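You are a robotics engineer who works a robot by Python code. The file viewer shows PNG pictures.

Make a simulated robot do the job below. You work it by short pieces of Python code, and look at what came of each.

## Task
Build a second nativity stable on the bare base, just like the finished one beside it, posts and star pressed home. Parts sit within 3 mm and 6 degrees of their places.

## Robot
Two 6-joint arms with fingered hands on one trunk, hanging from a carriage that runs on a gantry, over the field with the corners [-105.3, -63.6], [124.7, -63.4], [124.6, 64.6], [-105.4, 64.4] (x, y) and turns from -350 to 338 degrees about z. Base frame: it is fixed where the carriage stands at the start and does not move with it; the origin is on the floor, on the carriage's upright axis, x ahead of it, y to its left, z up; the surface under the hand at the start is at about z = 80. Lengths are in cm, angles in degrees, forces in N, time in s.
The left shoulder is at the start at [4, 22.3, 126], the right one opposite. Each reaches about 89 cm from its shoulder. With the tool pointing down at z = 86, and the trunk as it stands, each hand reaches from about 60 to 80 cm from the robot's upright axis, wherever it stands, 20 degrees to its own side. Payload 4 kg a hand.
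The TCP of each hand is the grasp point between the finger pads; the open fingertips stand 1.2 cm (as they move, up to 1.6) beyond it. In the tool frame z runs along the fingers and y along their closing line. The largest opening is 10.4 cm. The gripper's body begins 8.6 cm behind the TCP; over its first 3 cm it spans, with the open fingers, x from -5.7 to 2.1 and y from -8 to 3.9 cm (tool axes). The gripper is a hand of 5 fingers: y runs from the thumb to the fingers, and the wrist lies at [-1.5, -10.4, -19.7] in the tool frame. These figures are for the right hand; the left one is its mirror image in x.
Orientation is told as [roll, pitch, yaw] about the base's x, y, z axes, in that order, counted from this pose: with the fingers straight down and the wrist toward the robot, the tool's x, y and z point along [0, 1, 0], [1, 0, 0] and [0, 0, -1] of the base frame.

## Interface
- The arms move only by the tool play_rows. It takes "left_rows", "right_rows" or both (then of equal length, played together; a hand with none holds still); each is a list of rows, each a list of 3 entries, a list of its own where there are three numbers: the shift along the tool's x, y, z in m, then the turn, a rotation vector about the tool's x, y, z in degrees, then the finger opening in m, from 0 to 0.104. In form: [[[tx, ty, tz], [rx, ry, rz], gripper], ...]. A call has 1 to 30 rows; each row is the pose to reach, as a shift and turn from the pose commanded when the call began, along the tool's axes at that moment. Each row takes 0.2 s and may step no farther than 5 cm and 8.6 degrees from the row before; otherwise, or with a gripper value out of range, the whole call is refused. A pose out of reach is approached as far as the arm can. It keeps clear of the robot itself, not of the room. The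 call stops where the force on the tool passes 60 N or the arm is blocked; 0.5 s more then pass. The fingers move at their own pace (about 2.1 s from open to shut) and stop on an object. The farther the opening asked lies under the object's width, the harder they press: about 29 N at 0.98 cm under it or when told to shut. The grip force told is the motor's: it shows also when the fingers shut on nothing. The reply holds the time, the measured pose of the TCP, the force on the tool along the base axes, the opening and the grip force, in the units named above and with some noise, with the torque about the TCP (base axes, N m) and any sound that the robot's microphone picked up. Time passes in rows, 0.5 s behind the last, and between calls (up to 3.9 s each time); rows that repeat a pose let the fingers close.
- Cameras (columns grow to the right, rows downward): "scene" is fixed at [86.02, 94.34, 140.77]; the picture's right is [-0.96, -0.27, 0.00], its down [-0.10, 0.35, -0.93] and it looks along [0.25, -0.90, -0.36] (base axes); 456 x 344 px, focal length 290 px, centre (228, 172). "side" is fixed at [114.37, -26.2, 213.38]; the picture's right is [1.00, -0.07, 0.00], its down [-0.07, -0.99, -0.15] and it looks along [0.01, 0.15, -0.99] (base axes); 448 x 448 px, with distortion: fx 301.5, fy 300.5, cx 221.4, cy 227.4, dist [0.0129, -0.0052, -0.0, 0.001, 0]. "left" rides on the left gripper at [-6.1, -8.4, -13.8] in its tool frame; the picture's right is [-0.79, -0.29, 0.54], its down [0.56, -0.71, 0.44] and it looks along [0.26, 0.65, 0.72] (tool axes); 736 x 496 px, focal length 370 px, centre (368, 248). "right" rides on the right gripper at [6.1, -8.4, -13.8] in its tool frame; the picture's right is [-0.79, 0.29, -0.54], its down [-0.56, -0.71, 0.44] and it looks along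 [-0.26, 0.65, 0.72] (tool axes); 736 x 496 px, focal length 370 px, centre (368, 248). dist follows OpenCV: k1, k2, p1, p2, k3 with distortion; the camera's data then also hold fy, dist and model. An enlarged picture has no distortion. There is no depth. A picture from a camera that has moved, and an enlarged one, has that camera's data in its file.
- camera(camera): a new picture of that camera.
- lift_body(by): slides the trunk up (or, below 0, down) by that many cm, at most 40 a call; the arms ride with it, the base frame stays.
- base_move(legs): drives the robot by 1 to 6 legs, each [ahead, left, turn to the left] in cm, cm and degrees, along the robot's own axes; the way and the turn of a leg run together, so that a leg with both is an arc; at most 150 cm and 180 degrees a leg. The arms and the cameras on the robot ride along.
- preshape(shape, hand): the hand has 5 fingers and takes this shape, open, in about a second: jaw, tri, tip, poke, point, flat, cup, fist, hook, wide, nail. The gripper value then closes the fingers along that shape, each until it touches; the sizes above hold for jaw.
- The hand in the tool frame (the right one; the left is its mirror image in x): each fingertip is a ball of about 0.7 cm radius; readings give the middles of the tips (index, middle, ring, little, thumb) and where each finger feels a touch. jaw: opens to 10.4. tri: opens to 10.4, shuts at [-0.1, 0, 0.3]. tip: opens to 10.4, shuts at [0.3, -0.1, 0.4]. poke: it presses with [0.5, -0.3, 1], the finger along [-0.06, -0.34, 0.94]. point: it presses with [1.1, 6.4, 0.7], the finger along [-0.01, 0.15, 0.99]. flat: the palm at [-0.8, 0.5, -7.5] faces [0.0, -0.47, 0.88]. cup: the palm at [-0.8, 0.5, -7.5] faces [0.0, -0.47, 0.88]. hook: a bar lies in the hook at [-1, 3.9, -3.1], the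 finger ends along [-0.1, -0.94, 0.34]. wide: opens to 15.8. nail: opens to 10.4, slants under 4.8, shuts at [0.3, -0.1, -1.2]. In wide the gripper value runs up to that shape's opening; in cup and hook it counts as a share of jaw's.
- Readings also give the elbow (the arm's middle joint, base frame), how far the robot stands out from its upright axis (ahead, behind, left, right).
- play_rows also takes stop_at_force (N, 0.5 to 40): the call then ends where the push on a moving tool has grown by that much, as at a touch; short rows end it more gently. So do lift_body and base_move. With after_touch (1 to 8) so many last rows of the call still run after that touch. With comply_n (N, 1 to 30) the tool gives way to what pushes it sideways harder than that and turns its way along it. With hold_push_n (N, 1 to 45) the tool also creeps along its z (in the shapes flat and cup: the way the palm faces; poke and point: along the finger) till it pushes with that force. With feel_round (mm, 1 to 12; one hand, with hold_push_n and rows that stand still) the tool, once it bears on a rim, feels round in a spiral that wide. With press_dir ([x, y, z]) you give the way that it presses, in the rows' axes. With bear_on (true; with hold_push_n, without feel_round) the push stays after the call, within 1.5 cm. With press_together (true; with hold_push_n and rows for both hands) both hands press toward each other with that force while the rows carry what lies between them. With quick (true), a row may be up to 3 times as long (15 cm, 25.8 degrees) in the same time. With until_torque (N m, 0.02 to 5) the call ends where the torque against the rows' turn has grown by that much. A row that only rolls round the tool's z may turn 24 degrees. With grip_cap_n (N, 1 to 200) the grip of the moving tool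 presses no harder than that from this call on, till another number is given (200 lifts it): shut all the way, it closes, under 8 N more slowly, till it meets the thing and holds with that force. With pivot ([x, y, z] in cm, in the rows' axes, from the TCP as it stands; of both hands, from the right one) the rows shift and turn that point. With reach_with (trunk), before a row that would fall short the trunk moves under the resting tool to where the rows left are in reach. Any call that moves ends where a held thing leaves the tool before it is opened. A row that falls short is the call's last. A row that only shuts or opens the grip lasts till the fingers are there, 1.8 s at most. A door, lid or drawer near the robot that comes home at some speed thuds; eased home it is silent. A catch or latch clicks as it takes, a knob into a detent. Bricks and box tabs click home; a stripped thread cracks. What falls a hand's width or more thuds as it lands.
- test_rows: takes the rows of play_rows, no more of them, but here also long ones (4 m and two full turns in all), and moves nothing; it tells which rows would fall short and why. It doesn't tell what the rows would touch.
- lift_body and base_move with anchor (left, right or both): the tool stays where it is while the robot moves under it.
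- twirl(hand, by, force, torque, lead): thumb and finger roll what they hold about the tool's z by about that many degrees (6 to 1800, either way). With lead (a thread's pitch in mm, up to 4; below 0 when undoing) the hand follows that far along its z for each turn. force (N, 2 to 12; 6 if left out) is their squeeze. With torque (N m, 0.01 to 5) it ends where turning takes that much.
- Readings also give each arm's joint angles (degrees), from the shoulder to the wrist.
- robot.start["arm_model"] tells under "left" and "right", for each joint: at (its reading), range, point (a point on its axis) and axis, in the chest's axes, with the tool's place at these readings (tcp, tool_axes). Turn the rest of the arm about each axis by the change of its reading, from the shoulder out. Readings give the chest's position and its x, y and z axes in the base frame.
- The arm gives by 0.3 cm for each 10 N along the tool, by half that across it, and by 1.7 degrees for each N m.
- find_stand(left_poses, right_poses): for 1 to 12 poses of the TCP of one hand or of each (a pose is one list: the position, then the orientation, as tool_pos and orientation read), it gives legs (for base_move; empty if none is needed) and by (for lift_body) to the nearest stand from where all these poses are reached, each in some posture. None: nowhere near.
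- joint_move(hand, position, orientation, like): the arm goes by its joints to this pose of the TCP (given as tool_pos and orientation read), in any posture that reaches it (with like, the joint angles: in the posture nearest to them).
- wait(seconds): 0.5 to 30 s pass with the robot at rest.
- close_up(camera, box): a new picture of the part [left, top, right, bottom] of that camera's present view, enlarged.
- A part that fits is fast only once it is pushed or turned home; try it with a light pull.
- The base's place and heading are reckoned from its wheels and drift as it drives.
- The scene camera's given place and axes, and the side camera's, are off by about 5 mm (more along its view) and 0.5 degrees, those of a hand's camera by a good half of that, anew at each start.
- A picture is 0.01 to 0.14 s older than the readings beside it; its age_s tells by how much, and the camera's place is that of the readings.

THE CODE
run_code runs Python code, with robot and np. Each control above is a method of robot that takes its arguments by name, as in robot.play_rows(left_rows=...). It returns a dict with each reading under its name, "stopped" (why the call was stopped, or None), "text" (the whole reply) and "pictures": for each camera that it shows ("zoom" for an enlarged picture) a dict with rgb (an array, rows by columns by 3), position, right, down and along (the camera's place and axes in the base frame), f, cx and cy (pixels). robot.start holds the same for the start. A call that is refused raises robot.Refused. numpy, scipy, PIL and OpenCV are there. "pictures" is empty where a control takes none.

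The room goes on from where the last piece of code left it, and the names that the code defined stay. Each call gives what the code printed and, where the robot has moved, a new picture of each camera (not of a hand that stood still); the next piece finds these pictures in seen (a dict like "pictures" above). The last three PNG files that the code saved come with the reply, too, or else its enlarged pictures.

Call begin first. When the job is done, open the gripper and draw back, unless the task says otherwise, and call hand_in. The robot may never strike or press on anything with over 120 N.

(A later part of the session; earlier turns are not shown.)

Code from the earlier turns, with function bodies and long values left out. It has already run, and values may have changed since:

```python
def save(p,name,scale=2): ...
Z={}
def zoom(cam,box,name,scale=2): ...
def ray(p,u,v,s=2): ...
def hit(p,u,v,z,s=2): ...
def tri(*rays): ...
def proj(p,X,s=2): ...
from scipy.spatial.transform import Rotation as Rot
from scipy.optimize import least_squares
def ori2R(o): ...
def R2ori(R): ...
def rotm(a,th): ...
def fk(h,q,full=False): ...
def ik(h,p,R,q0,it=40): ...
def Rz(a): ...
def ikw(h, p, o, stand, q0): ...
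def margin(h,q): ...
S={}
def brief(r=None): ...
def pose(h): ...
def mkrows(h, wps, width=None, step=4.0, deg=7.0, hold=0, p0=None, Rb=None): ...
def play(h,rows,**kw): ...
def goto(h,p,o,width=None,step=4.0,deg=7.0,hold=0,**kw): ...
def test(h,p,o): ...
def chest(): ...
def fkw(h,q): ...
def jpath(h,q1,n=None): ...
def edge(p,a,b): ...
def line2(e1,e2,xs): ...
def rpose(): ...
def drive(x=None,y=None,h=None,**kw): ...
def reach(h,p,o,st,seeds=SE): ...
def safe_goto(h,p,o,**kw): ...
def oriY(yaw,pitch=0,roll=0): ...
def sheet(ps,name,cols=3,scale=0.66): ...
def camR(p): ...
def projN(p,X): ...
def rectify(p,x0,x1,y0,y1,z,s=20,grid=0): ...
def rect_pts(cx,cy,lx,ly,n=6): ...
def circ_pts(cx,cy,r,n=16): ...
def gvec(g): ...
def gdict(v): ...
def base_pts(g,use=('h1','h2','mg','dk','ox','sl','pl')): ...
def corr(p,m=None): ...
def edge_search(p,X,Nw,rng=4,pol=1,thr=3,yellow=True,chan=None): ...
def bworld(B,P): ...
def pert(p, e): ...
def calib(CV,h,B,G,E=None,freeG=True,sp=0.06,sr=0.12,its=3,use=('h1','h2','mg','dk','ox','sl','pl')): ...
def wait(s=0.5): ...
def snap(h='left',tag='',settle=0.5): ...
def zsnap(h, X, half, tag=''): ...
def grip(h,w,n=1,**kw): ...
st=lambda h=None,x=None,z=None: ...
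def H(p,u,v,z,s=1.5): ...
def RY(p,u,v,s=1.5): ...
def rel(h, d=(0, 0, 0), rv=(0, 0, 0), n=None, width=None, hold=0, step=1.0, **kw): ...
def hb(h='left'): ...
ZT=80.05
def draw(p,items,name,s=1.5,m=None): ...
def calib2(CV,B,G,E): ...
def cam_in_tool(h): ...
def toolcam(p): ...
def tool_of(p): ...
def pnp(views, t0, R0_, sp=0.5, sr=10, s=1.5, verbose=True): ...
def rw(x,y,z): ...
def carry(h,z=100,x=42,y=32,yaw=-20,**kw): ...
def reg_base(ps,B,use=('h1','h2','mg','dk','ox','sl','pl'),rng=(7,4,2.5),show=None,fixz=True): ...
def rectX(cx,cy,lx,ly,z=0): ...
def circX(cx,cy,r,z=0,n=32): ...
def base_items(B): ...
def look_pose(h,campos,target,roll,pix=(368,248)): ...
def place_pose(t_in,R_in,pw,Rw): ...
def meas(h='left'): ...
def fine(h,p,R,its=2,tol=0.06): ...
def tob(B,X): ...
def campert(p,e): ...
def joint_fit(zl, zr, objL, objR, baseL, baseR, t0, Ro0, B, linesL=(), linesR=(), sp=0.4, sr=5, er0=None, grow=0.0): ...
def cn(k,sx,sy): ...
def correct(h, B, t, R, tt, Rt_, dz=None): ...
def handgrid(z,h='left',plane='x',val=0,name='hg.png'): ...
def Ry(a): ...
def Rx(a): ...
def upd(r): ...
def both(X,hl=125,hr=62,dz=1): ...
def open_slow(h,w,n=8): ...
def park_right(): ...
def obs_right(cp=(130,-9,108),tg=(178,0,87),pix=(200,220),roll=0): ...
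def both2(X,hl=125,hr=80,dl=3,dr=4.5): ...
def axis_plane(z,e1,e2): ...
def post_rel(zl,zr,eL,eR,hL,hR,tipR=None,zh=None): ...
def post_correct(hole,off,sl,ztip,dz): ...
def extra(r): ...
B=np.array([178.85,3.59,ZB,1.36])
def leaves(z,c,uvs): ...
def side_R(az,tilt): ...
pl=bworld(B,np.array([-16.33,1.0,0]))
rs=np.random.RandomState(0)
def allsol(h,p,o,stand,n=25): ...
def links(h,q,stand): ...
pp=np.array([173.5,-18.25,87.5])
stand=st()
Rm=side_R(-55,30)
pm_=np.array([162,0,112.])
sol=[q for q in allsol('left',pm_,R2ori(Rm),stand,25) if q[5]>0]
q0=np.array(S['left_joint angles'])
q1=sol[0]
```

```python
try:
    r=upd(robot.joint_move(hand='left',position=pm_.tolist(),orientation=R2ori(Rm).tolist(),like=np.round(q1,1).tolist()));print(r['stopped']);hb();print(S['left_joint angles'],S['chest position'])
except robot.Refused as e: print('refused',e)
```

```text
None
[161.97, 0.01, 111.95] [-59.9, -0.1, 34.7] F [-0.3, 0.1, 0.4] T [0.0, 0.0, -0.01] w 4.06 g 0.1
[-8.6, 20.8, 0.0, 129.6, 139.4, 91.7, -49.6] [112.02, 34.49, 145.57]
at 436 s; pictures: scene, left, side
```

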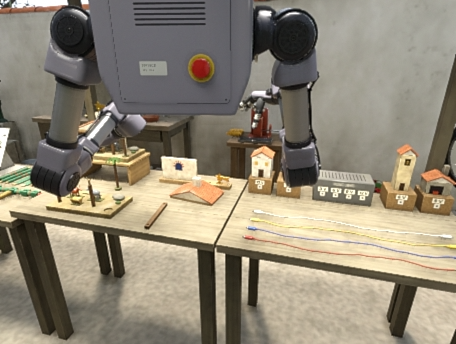

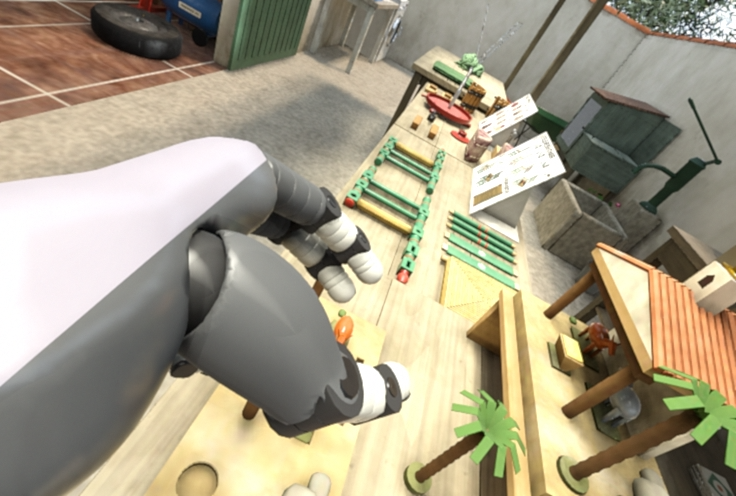

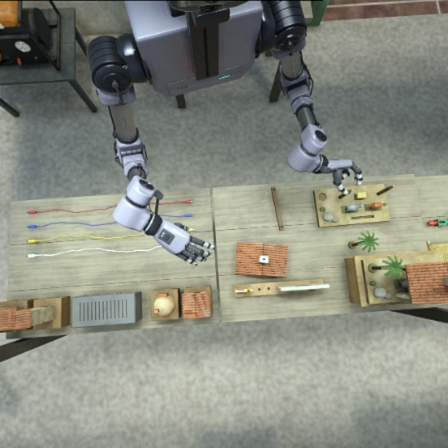

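```python
upd(robot.lift_body(by=-11));hb();hb('right')
Rg=side_R(-52,30);trunk=np.array([173.5,-18.25,87.6]);pg=trunk-0.3*Rg[:,2]
ok=safe_goto('left',[165,-9,98],Rg,width=0.04,step=2) and safe_goto('left',pg-7*Rg[:,2],Rg,step=1.5,stop_at_force=4)
hb();print(S['left_joint angles'],S['left_elbow'])
snap();za=zsnap('left',trunk+[0,0,-2],190,'pa');zoom('scene',[75,150,155,210],'sc')
```

```text
[162.04, 0.01, 101.17] [-60.0, 0.0, 34.8] F [0.0, 0.3, 0.2] T [-0.02, 0.01, -0.01] w 4.06 g 0.1
[108.25, -15.35, 109.08] [20.0, -25.1, -47.9] F [0.5, -0.4, 0.1] T [0.02, 0.0, -0.02] w 10.37 g 0.0
[169.65, -13.27, 91.39] [-59.9, 0.3, 37.9] F [0.5, -0.5, 0.5] T [0.03, 0.02, 0.02] w 4.06 g 0.0
[15.0, 14.1, 0.0, 84.5, 132.8, 72.1, -38.5] [145.49, 25.67, 103.27]
at 444 s; pictures: scene, right, left, side, pa.png, sc.png
```

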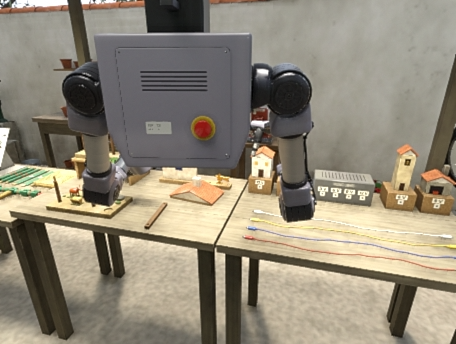

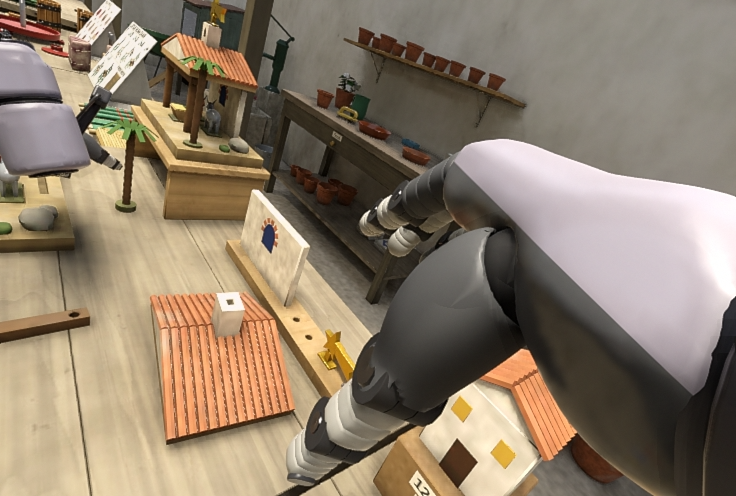

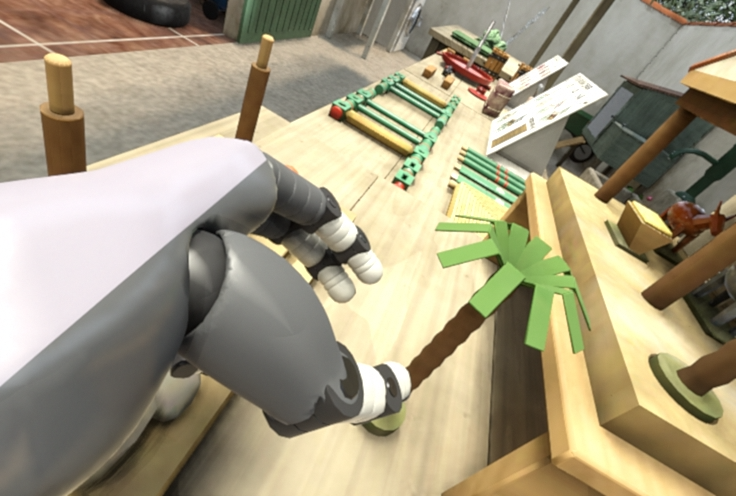

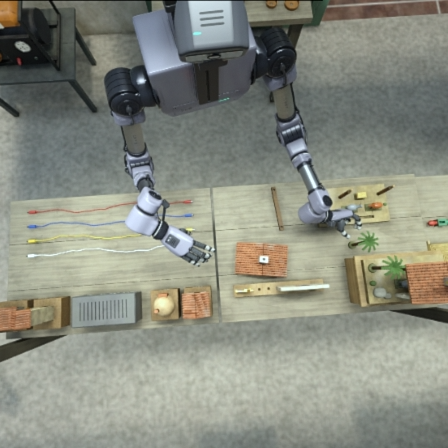

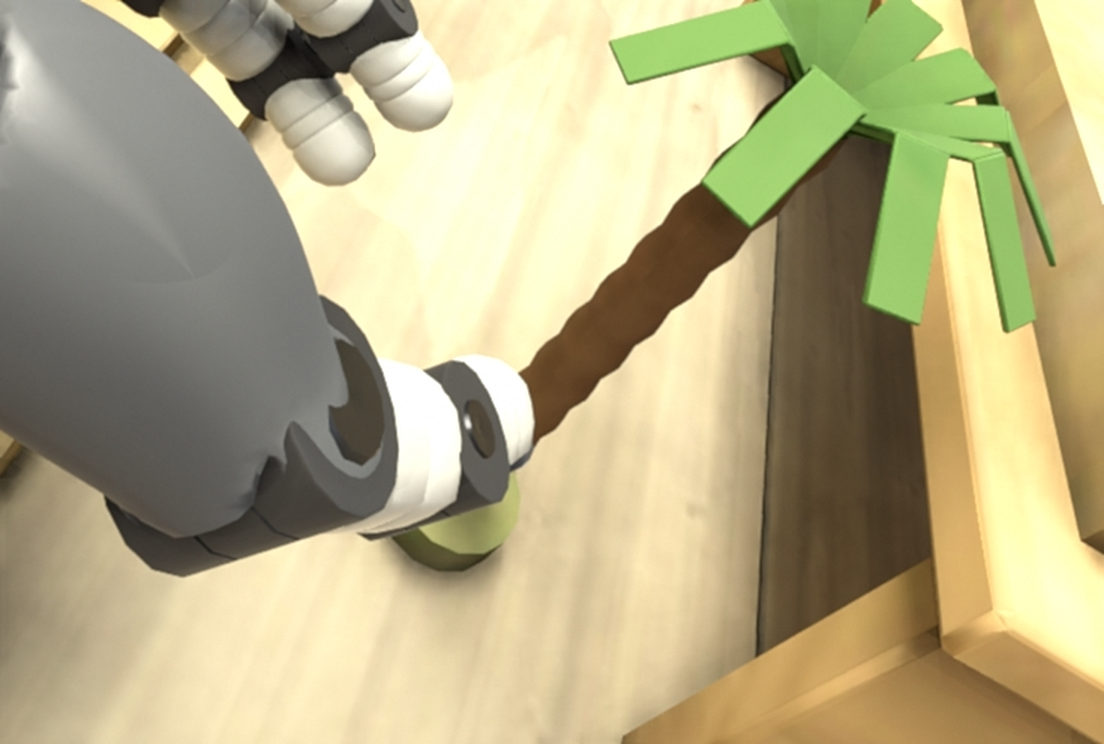

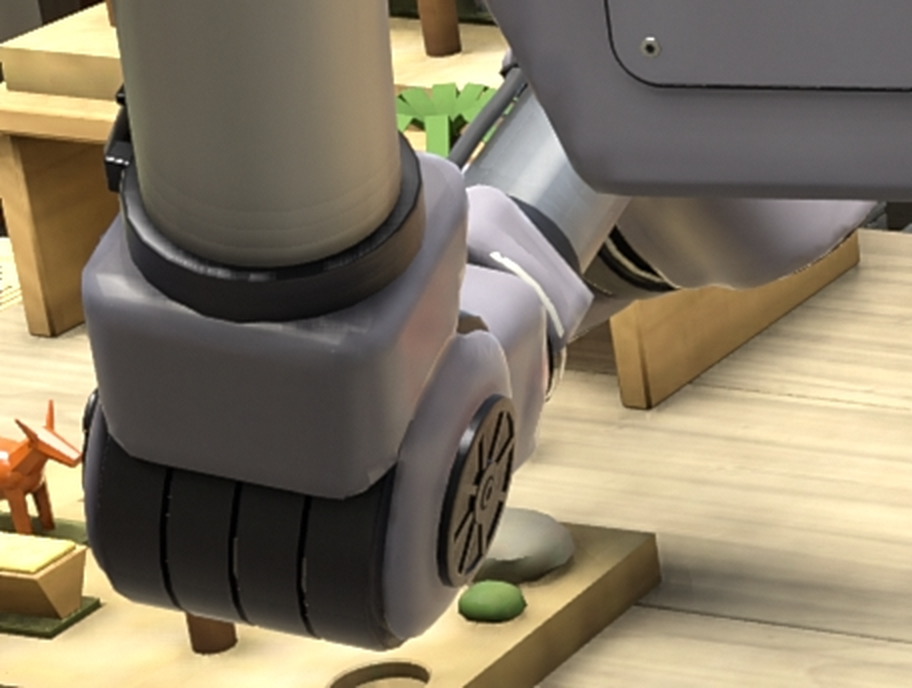

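```python
def cyl_plane_err(z,mid,P):
    o,d1=RY(z,*mid[0]);o,d2=RY(z,*mid[1]);n=np.cross(d1,d2);n/=np.linalg.norm(n);return n,(P-o)@n
print(cyl_plane_err(za,((560,383),(716,222)),trunk))
goto('left',pg-2.5*Rg[:,2],Rg,step=0.8,stop_at_force=3)
goto('left',pg,Rg,step=0.5,stop_at_force=3);fine('left',pg,Rg,its=1);hb();print(S.get('left_touch'))
zb=zsnap('left',trunk+[0,0,0],190,'');snap('right',settle=0);zr=zsnap('right',trunk,70,'hr')
draw(zb,[dict(X=np.array([trunk+[0,0,-6],trunk+[0,0,7]]),closed=False),dict(X=circX(173.5,-18.25,1.7,ZT+0.9))],'pb.png');
```

```text
(array([-0.37, -0.93,  0.01]), np.float64(0.08377784559415348))
fine err [ 0.   -0.1   0.05] [ 0.02 -0.24  0.  ]
[173.43, -17.99, 87.77] [-59.9, 0.2, 38.0] F [-0.3, -0.6, -0.2] T [0.0, -0.02, -0.04] w 4.06 g 0.1
None
at 449 s; pictures: scene, left, side, hr.png, pb.png
```

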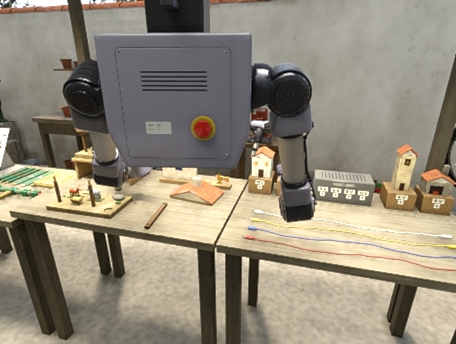

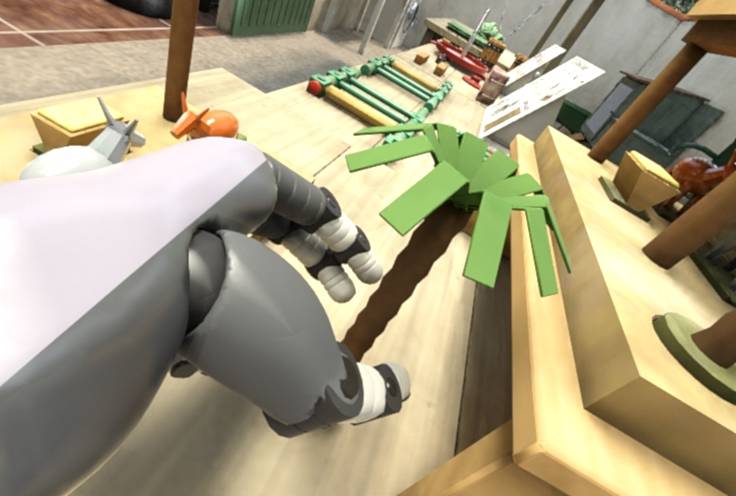

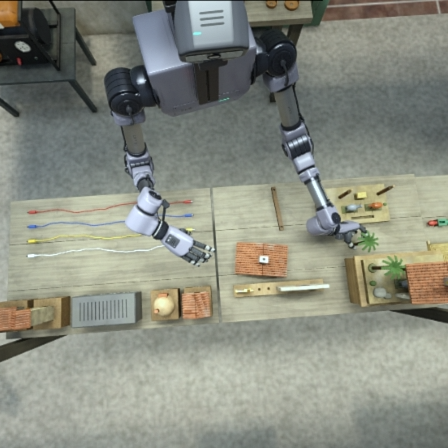

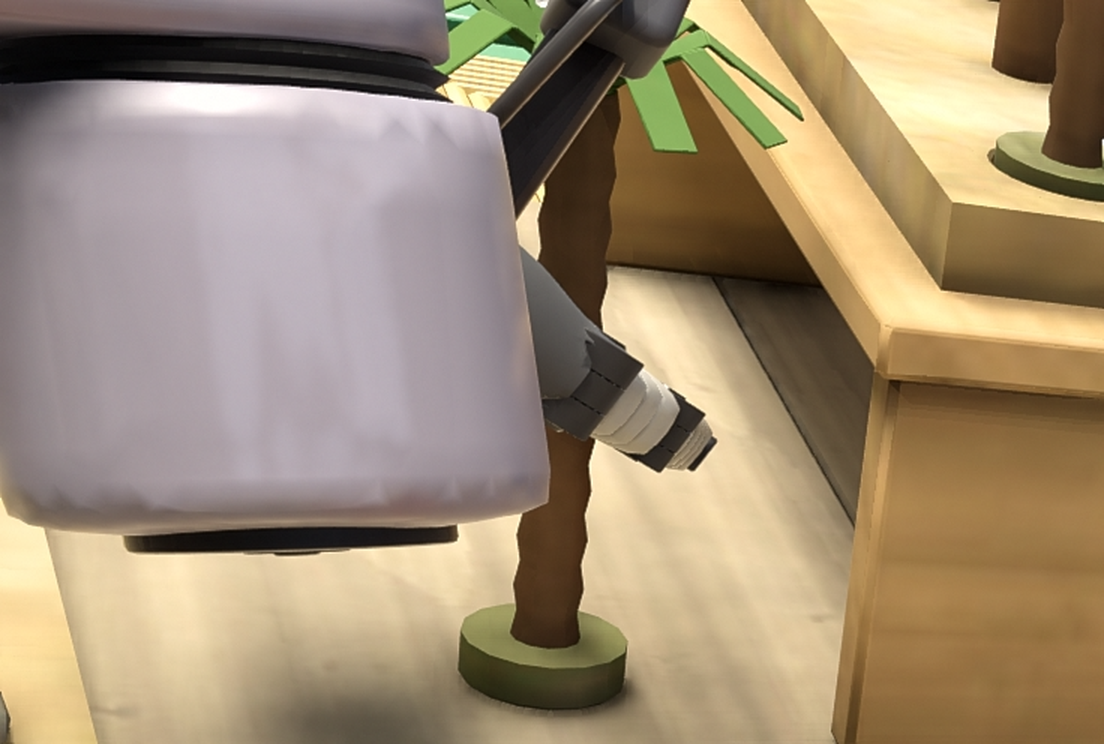

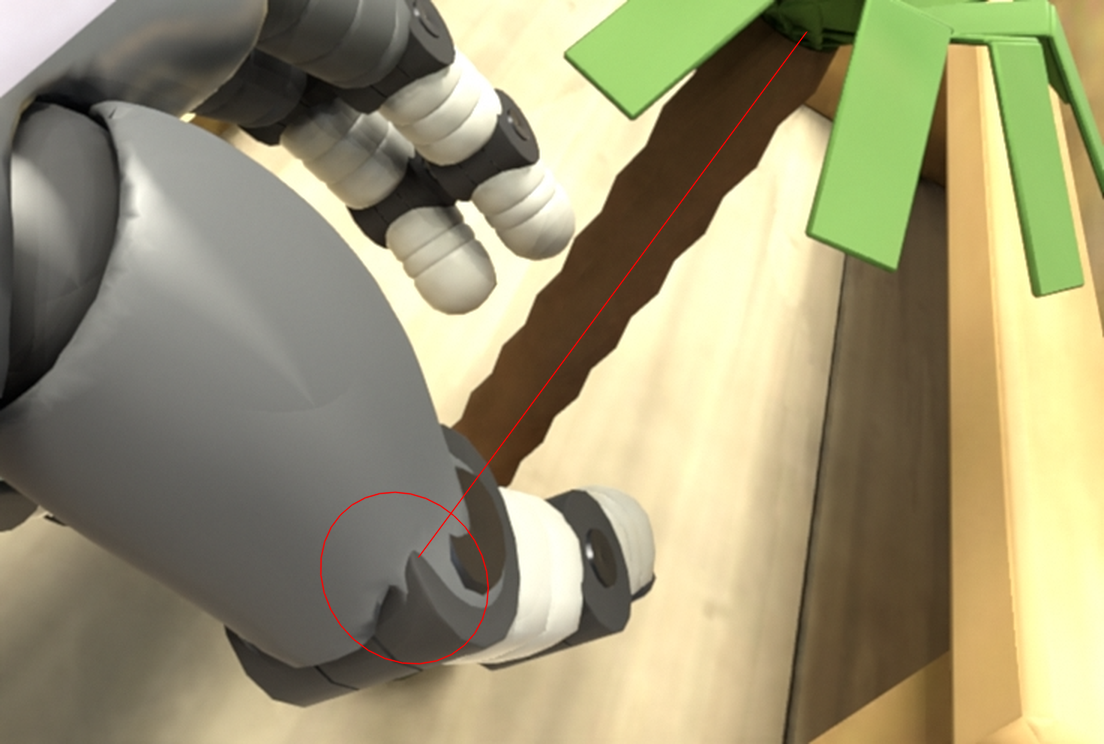

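```python
rel('left',[0.06,0.1,0],width=0.026,hold=3)
r=play('left',[[[0,0,0],[0,0,0],w] for w in (0.022,0.019,0.016,0.013,0.01,0.0,0,0,0,0)],grip_cap_n=7);hb();print(S.get('left_touch'),S['left_fingertips'])
snap('right',settle=0);zr=zsnap('right',trunk,70,'hr0')
rel('left',[0,0,2],step=0.4);hb();print(S.get('left_touch'))
snap();snap('right',settle=0);zr=zsnap('right',trunk+[0,0,2],80,'hr')
```

```text
[173.43, -17.77, 87.83] [-59.9, 0.2, 38.0] F [-0.5, 0.3, 0.7] T [0.0, 0.01, 0.0] w 1.18 g 7.2
[[-0.4, 0.72, 0.13], [0.88, 0.77, 0.42], None, None, [-0.04, -0.56, 0.23]] [[-0.63, 1.18, 0.28], [1.04, 1.29, 0.3], [2.71, -0.61, -6.53], [4.21, -0.77, -6.82], [0.0, -1.17, 0.17]]
[173.32, -17.84, 89.69] [-59.9, 0.2, 38.0] F [0.2, 0.7, 0.4] T [-0.02, -0.01, 0.02] w 1.17 g 6.5
[[-0.47, 0.85, 0.09], [0.92, 0.86, 0.4], None, None, [0.03, -0.52, 0.22]]
at 455 s; pictures: scene, left, side, hr0.png, hr.png
```

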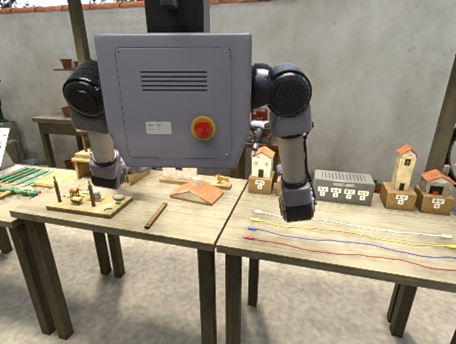

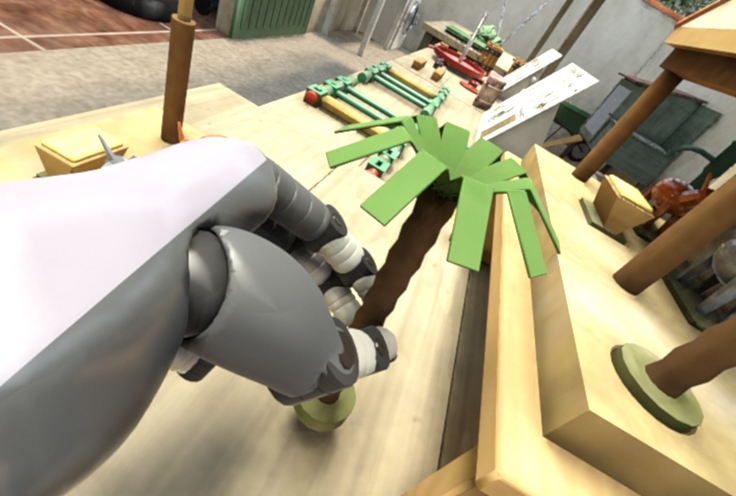

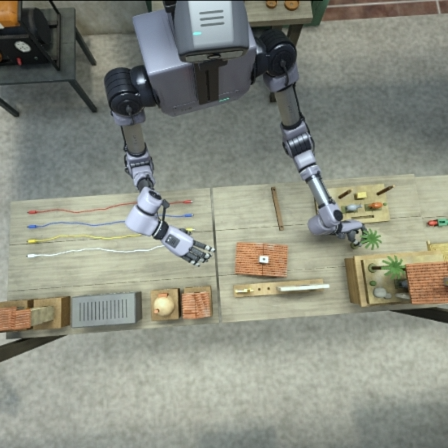

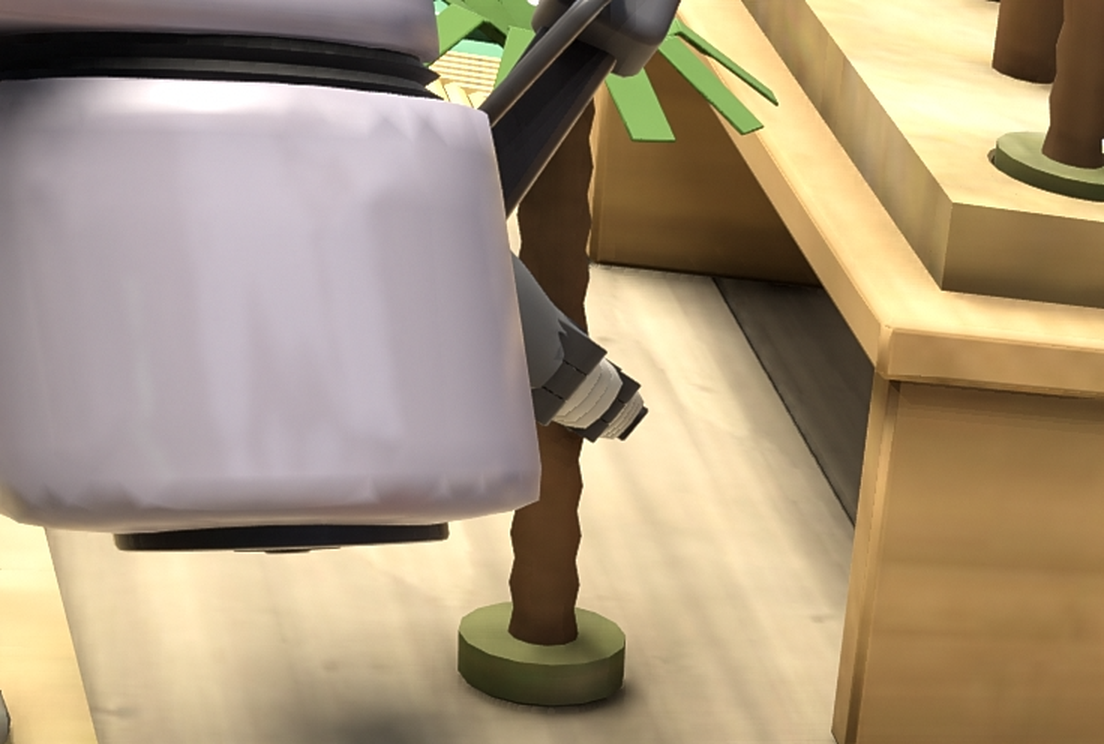

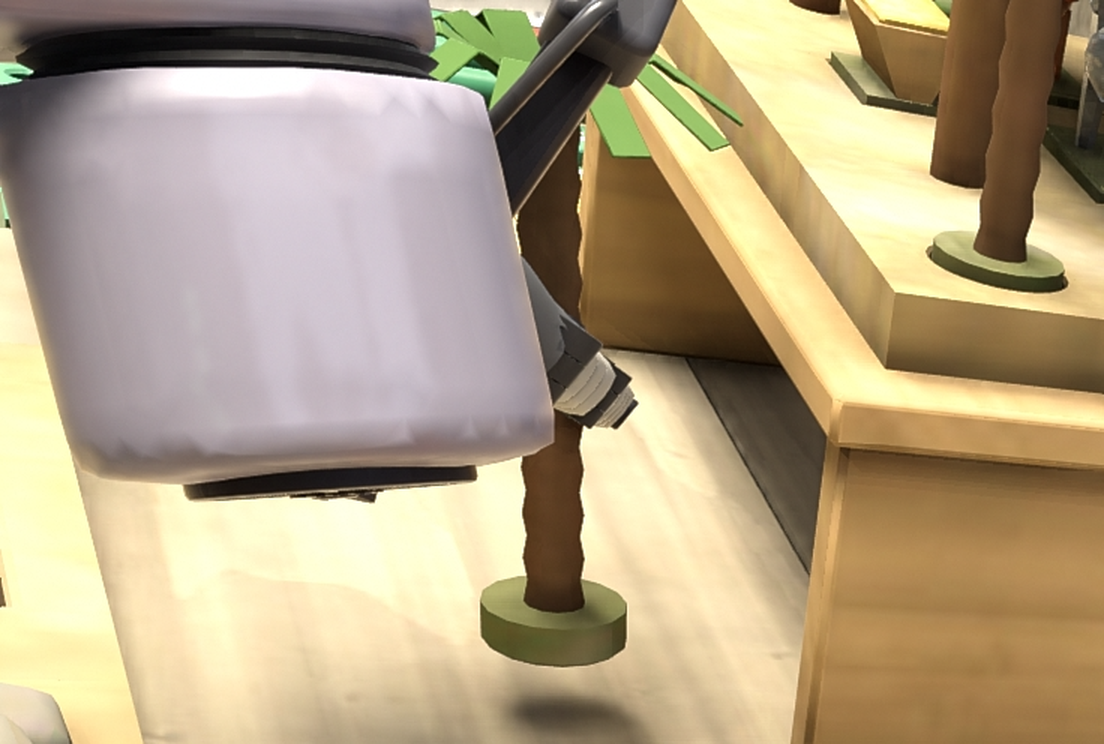

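```python
rec=bworld(B,np.array([-16.33,1.0,0]));print(rec)
Rp=side_R(-64.3,30)
ok=safe_goto('left',[171.5,-16.5,95],Rg,step=1) and safe_goto('left',[162.5,-11,95.5],Rg,step=1.2) and safe_goto('left',rec+[0,0,7.8+5]-0.3*Rp[:,2],Rp,step=1.2,deg=2)
hb();print(S['left_joint angles'],S['left_elbow'],S.get('left_touch'))
snap();zl=zsnap('left',pose('left')[0]+[0,0,-2],230,'hl');snap('right',settle=0);zr=zsnap('right',pose('left')[0]+[0,0,-4],100,'hr')
```

```text
[162.5    4.2   81.87]
[162.33, 4.5, 94.69] [-60.4, 0.3, 25.9] F [-0.7, -0.2, -0.7] T [0.01, 0.01, 0.02] w 1.28 g 7.1
[-23.0, 30.3, 0.0, 127.4, 144.6, 78.5, -34.9] [149.85, 47.59, 105.78] [[-0.66, 0.81, 0.1], [0.88, 0.77, 0.46], None, None, [-0.02, -0.48, 0.16]]
at 463 s; pictures: scene, left, side, hl.png, hr.png
```

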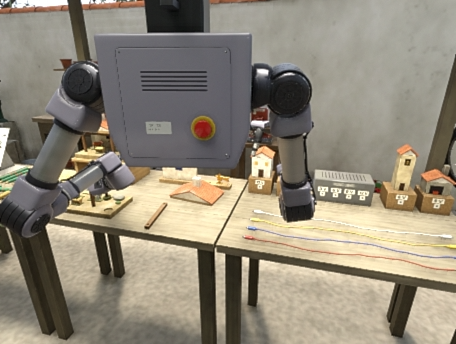

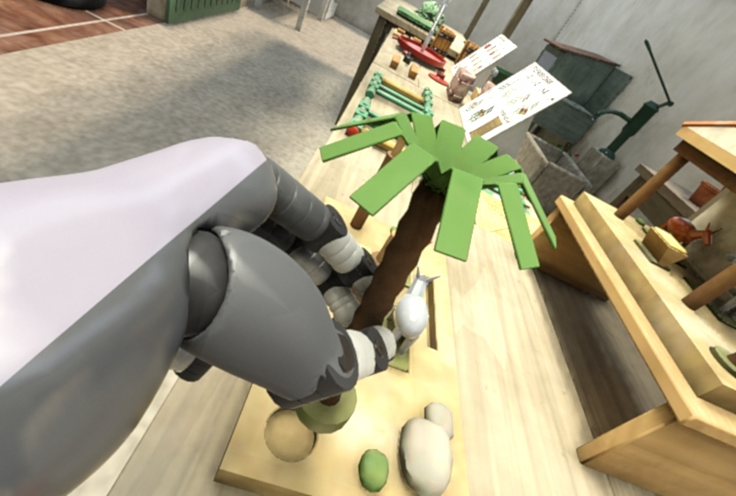

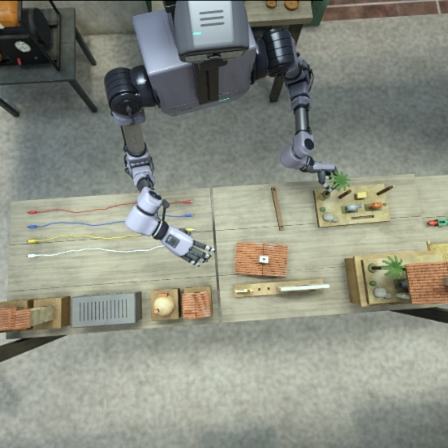

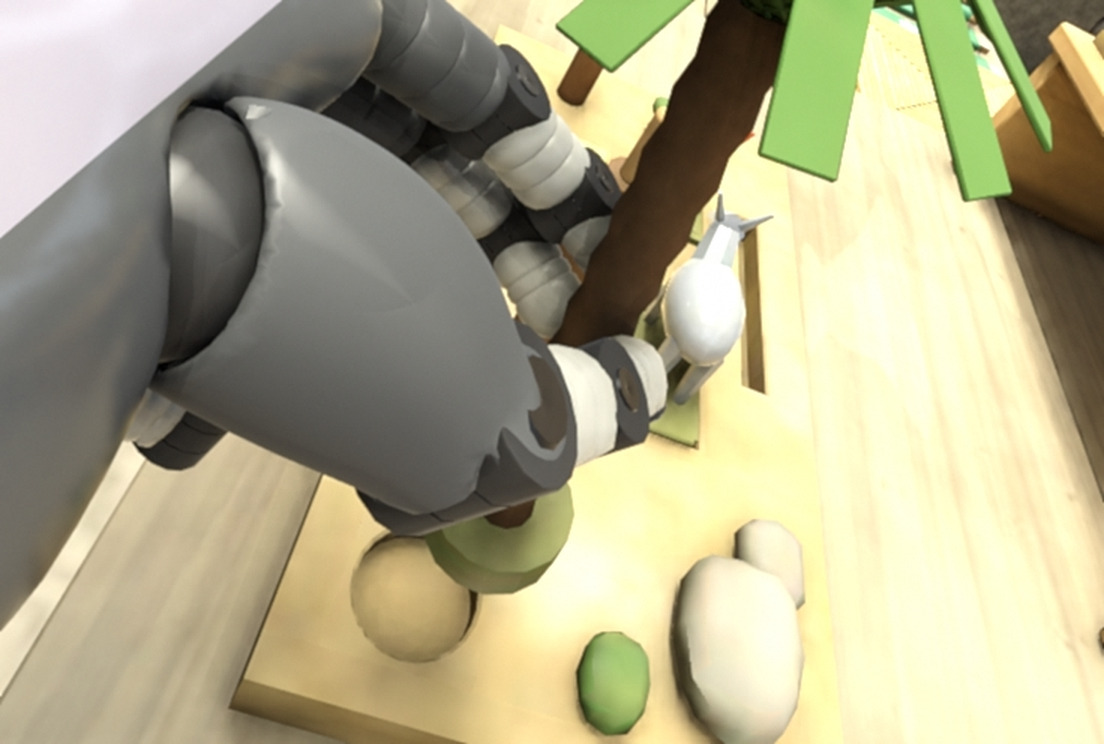

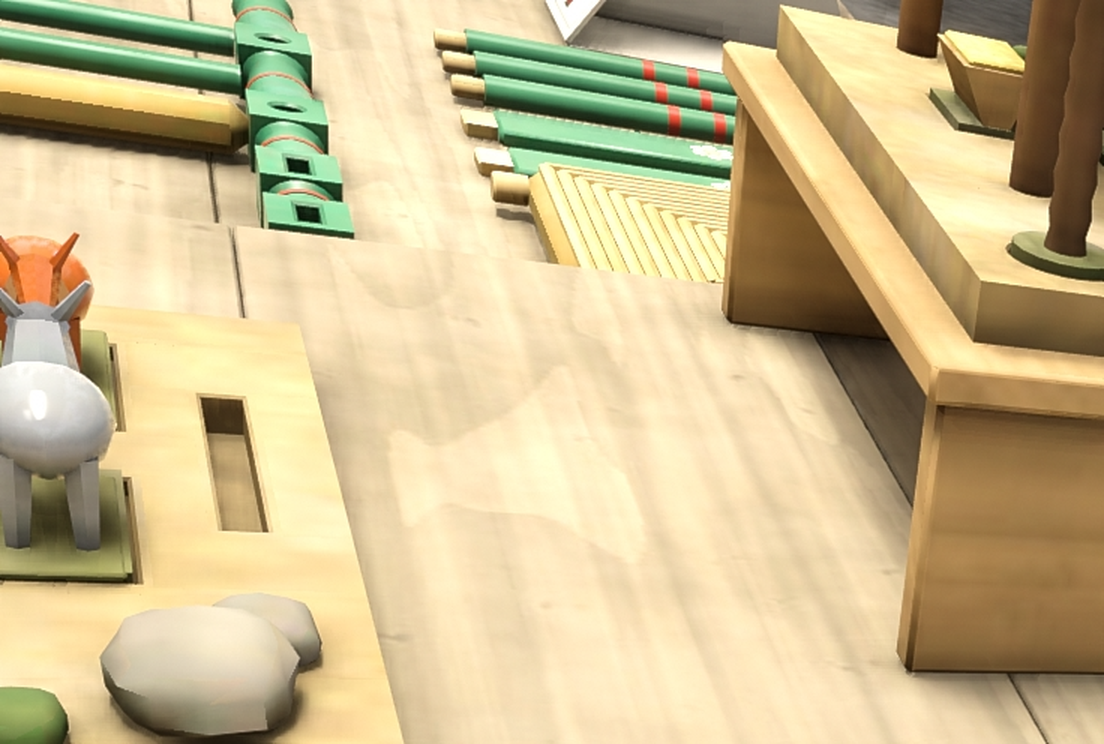

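```python
obs_right(cp=(104,-16,110),tg=(162,4,90),pix=(200,200));hb('right')
def palm_views():
    c=pose('left')[0]
    snap();zl=zsnap('left',c+[0,0,-1.5],260,'hl');snap('right',settle=0);zr=zsnap('right',c+[0,0,-3],105,'hr');zt=zoom('side',[300,155,375,230],'ht');zt['hand']=None
    return zl,zr,zt
zl,zr,zt_=palm_views()
```

```text
[118.16, -18.15, 100.38] [33.1, -25.8, -18.6] F [-0.3, -0.2, 0.6] T [-0.01, 0.02, -0.01] w 10.37 g 0.0
at 465 s; pictures: scene, right, side, hl.png, hr.png, ht.png
```

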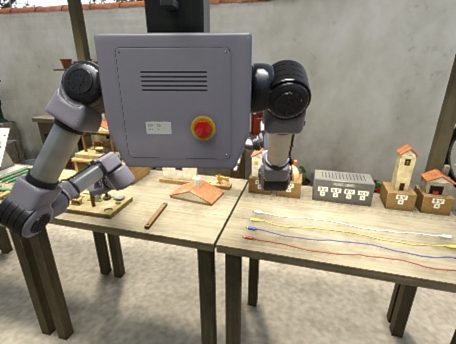

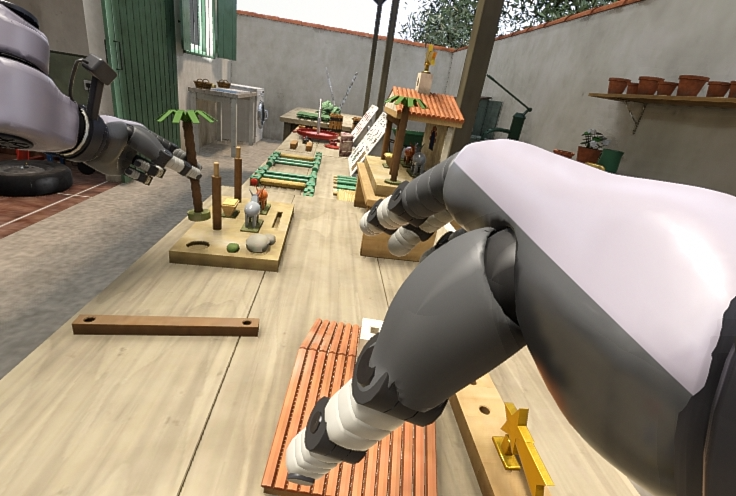

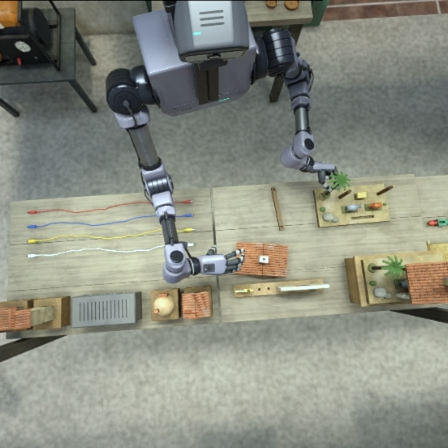

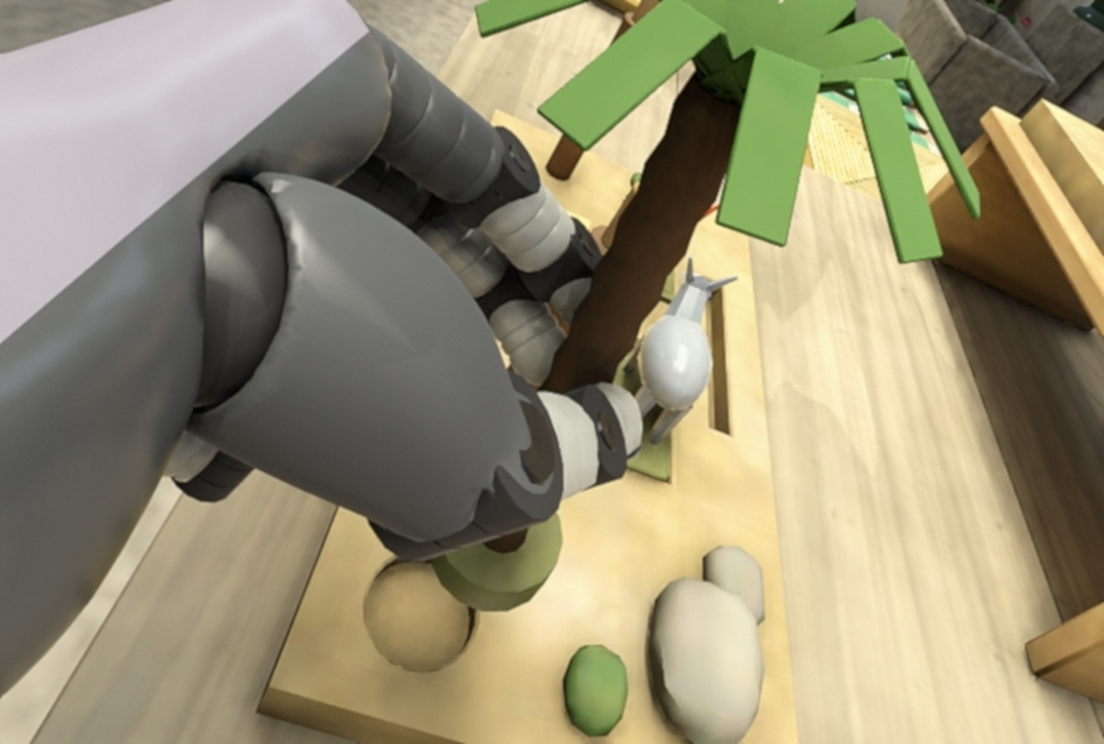

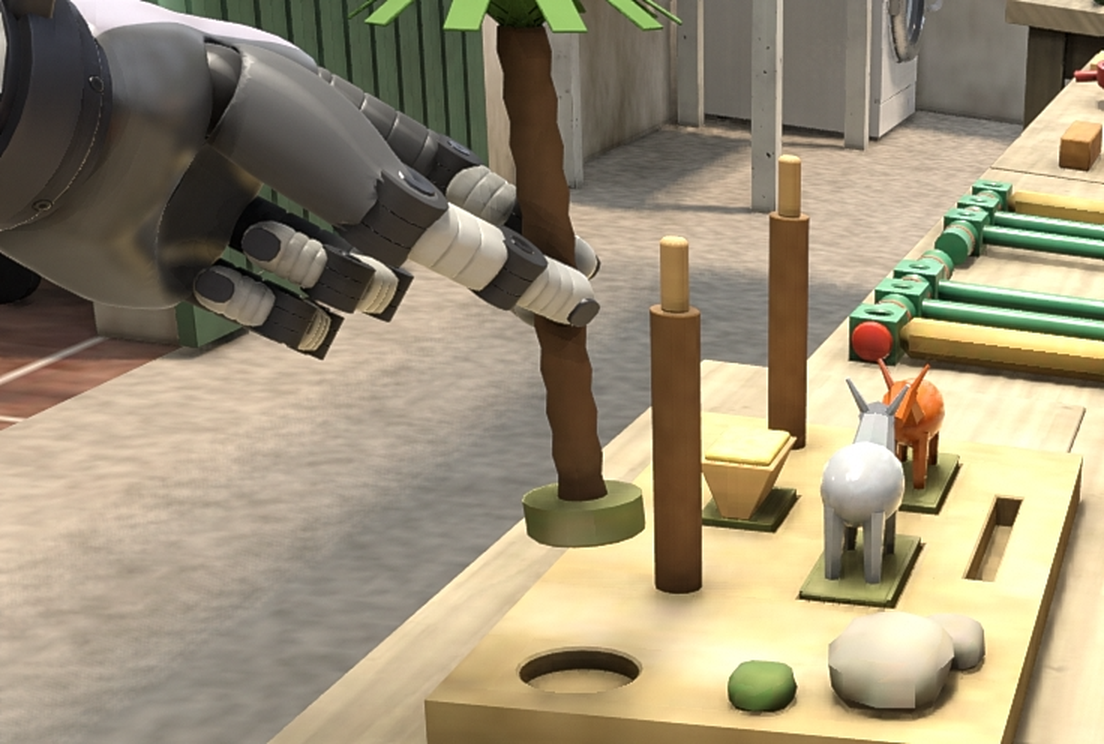

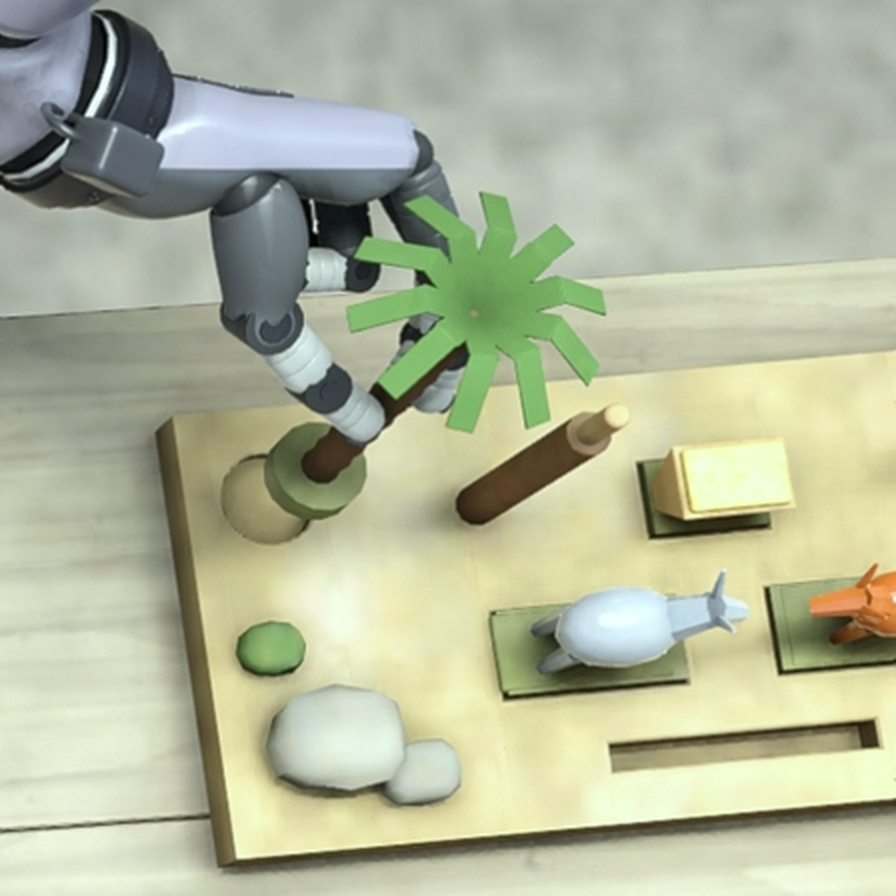

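```python
def multi_fit(cams,t0,Ro0,B,sp=1.0,sr=10):
    # cams: list of dict(z,s,obj,base,lines,sd=(cm,deg)); object pose in the base's frame
    n=len(cams)
    def res(x):
        R=Rot.from_rotvec(np.radians(x[3:6])).as_matrix()@Ro0;t=t0+x[:3];o=[];pr=[x[:3]/sp,x[3:6]/sr]
        for i,c in enumerate(cams):
            e=x[6+6*i:12+6*i];q=campert(c['z'],e);sc=c.get('s',1.5);sd=c.get('sd',(0.3,0.3));pr+=[e[:3]/sd[0],e[3:]/sd[1]];w=c.get('px',2)
            for X,uv in c.get('obj',()): o+=list((projN(q,bworld(B,R@np.array(X)+t))*sc-uv)/w)
            for X,uv in c.get('base',()): o+=list((projN(q,bworld(B,np.array(X,float)))*sc-uv)/w)
            for X1,X2,uv in c.get('lines',()):
                a=projN(q,bworld(B,R@np.array(X1)+t))*sc;b=projN(q,bworld(B,R@np.array(X2)+t))*sc;d=(b-a)/np.linalg.norm(b-a)
                o.append((d[0]*(uv[1]-a[1])-d[1]*(uv[0]-a[0]))/w)
        return np.r_[o,np.concatenate(pr)]
    f=least_squares(res,np.zeros(6+6*n));x=f.x
    print('res',np.round(f.fun[:-(6+6*n)]*2,0));print('cams',x[6:].reshape(n,6))
    R=Rot.from_rotvec(np.radians(x[3:6])).as_matrix()@Ro0
    print('obj',t0+x[:3],'rot',x[3:6],'sd',np.sqrt(np.diag(np.linalg.inv(f.jac.T@f.jac)))[:6])
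    return t0+x[:3],R,x
PL=(-16.33,1.0,0);PH=12.15;AX=((0,0,0),(0,0,14))
topbase=[(PL,(266,498)),((-8.63,0,PH),(616,417)),(cn('dk',-1,1),(488,610)),(cn('dk',-1,-1),(503,698)),(cn('sl',-1,1),(609,743)),(cn('sl',-1,-1),(613,772)),(cn('sl',1,-1),(880,747)),(cn('mg',-1,1),(636,461))]
rightbase=[(PL,(580,670)),((-8.63,0,PH),(674,241)),((8.63,0,PH),(789,159)),(cn('dk',-1,1),(799,599)),(cn('dk',-1,-1),(893,607)),(cn('sl',-1,1),(963,578)),(cn('sl',1,-1),(1022,497)),(cn('mg',-1,-1),(776,532))]
t,R,x=multi_fit([dict(z=zt_,s=2,sd=(1,0.7),base=topbase,obj=[((0,0,0.9),(319,466)),((0,0,14.68),(474,313))]),
  dict(z=zr,sd=(0.5,0.5),base=rightbase,obj=[((0,0,0.9),(582,497))],lines=[(*AX,(523,35)),(*AX,(540,170)),(*AX,(568,390))]),
  dict(z=zl,base=[(PL,(420,615)),(cn('dk',-1,-1),(671,484)),(cn('sl',-1,-1),(733,436))],obj=[((0,0,0.9),(501,536))],lines=[(*AX,(590,355)),(*AX,(690,150))],px=4)],
  np.array([-16.33,1.0,5]),np.eye(3),B)
```

```text
res [-0.  0.  0. -0.  4. -1. -1. -0.  0. -1. -0.  4. -2. -2. -1.  1.  3.  0. -2. -1.  0. -0. -1. -2.  0.  2. -1.  1. -4. -1.  4.  1.  0. -0.  2. -1. -1.
 -0.  1.  0. -1. -2. -0.  1. -2. -0.  2. -0.  1.  1. -1.]
cams [[-0.39  0.04 -0.21 -0.07  0.39 -0.07]
 [-0.36  0.07  0.03 -0.03  0.17 -0.08]
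 [-0.1   0.08  0.17 -0.09 -0.04  0.23]]
obj [-16.64   0.57   5.01] rot [-5.93  1.88 -0.  ] sd [0.09 0.05 0.09 0.32 0.68 9.99]
at 465 s; pictures: none, as the robot has not moved
```

```python
def leaf_az(z,uvs,zz):
    P_=np.array([hit(corr(z),*uv,zz,2) for uv in uvs]);m=P_.mean(0);an=np.arctan2(*(P_-m)[:,1::-1].T);return np.degrees(np.angle(np.exp(10j*an).mean()))/10
la=leaf_az(zt_,[(493,195),(565,233),(603,300),(594,374),(538,424),(460,429),(386,385),(350,317),(360,248),(417,202)],101.7)
lm=leaf_az(Z['t_palms'],[(640,374),(713,419),(752,494),(737,580),(679,635),(599,638),(524,592),(484,515),(498,435),(558,380)],108.3);print(la,lm)
dy=np.clip((lm+1.3)-la,-8,8)
correct('left',B,t,R,[-16.33,1.0,0],Rz(dy),dz=0);hb();print(S['left_joint angles'])
rel('left',[0,0,-4.1],step=0.6,stop_at_force=2.5);hb()
zl,zr,zt_=palm_views();zr=zsnap('right',rec+[0,0,5],75,'hr')
```

```text
1.462896099553785 -0.12319581987680162
[162.24, 4.16, 94.77] [-55.7, -4.2, 25.4] F [-0.1, 0.9, -0.1] T [0.01, -0.01, 0.0] w 1.29 g 6.4
[-20.7, 28.8, 0.0, 127.2, 144.5, 81.2, -43.5]
[162.26, 4.12, 90.5] [-55.8, -4.1, 25.4] F [-0.5, 0.0, 0.0] T [-0.01, 0.02, 0.0] w 1.22 g 6.6
at 468 s; pictures: scene, left, side, hl.png, ht.png, hr.png
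```

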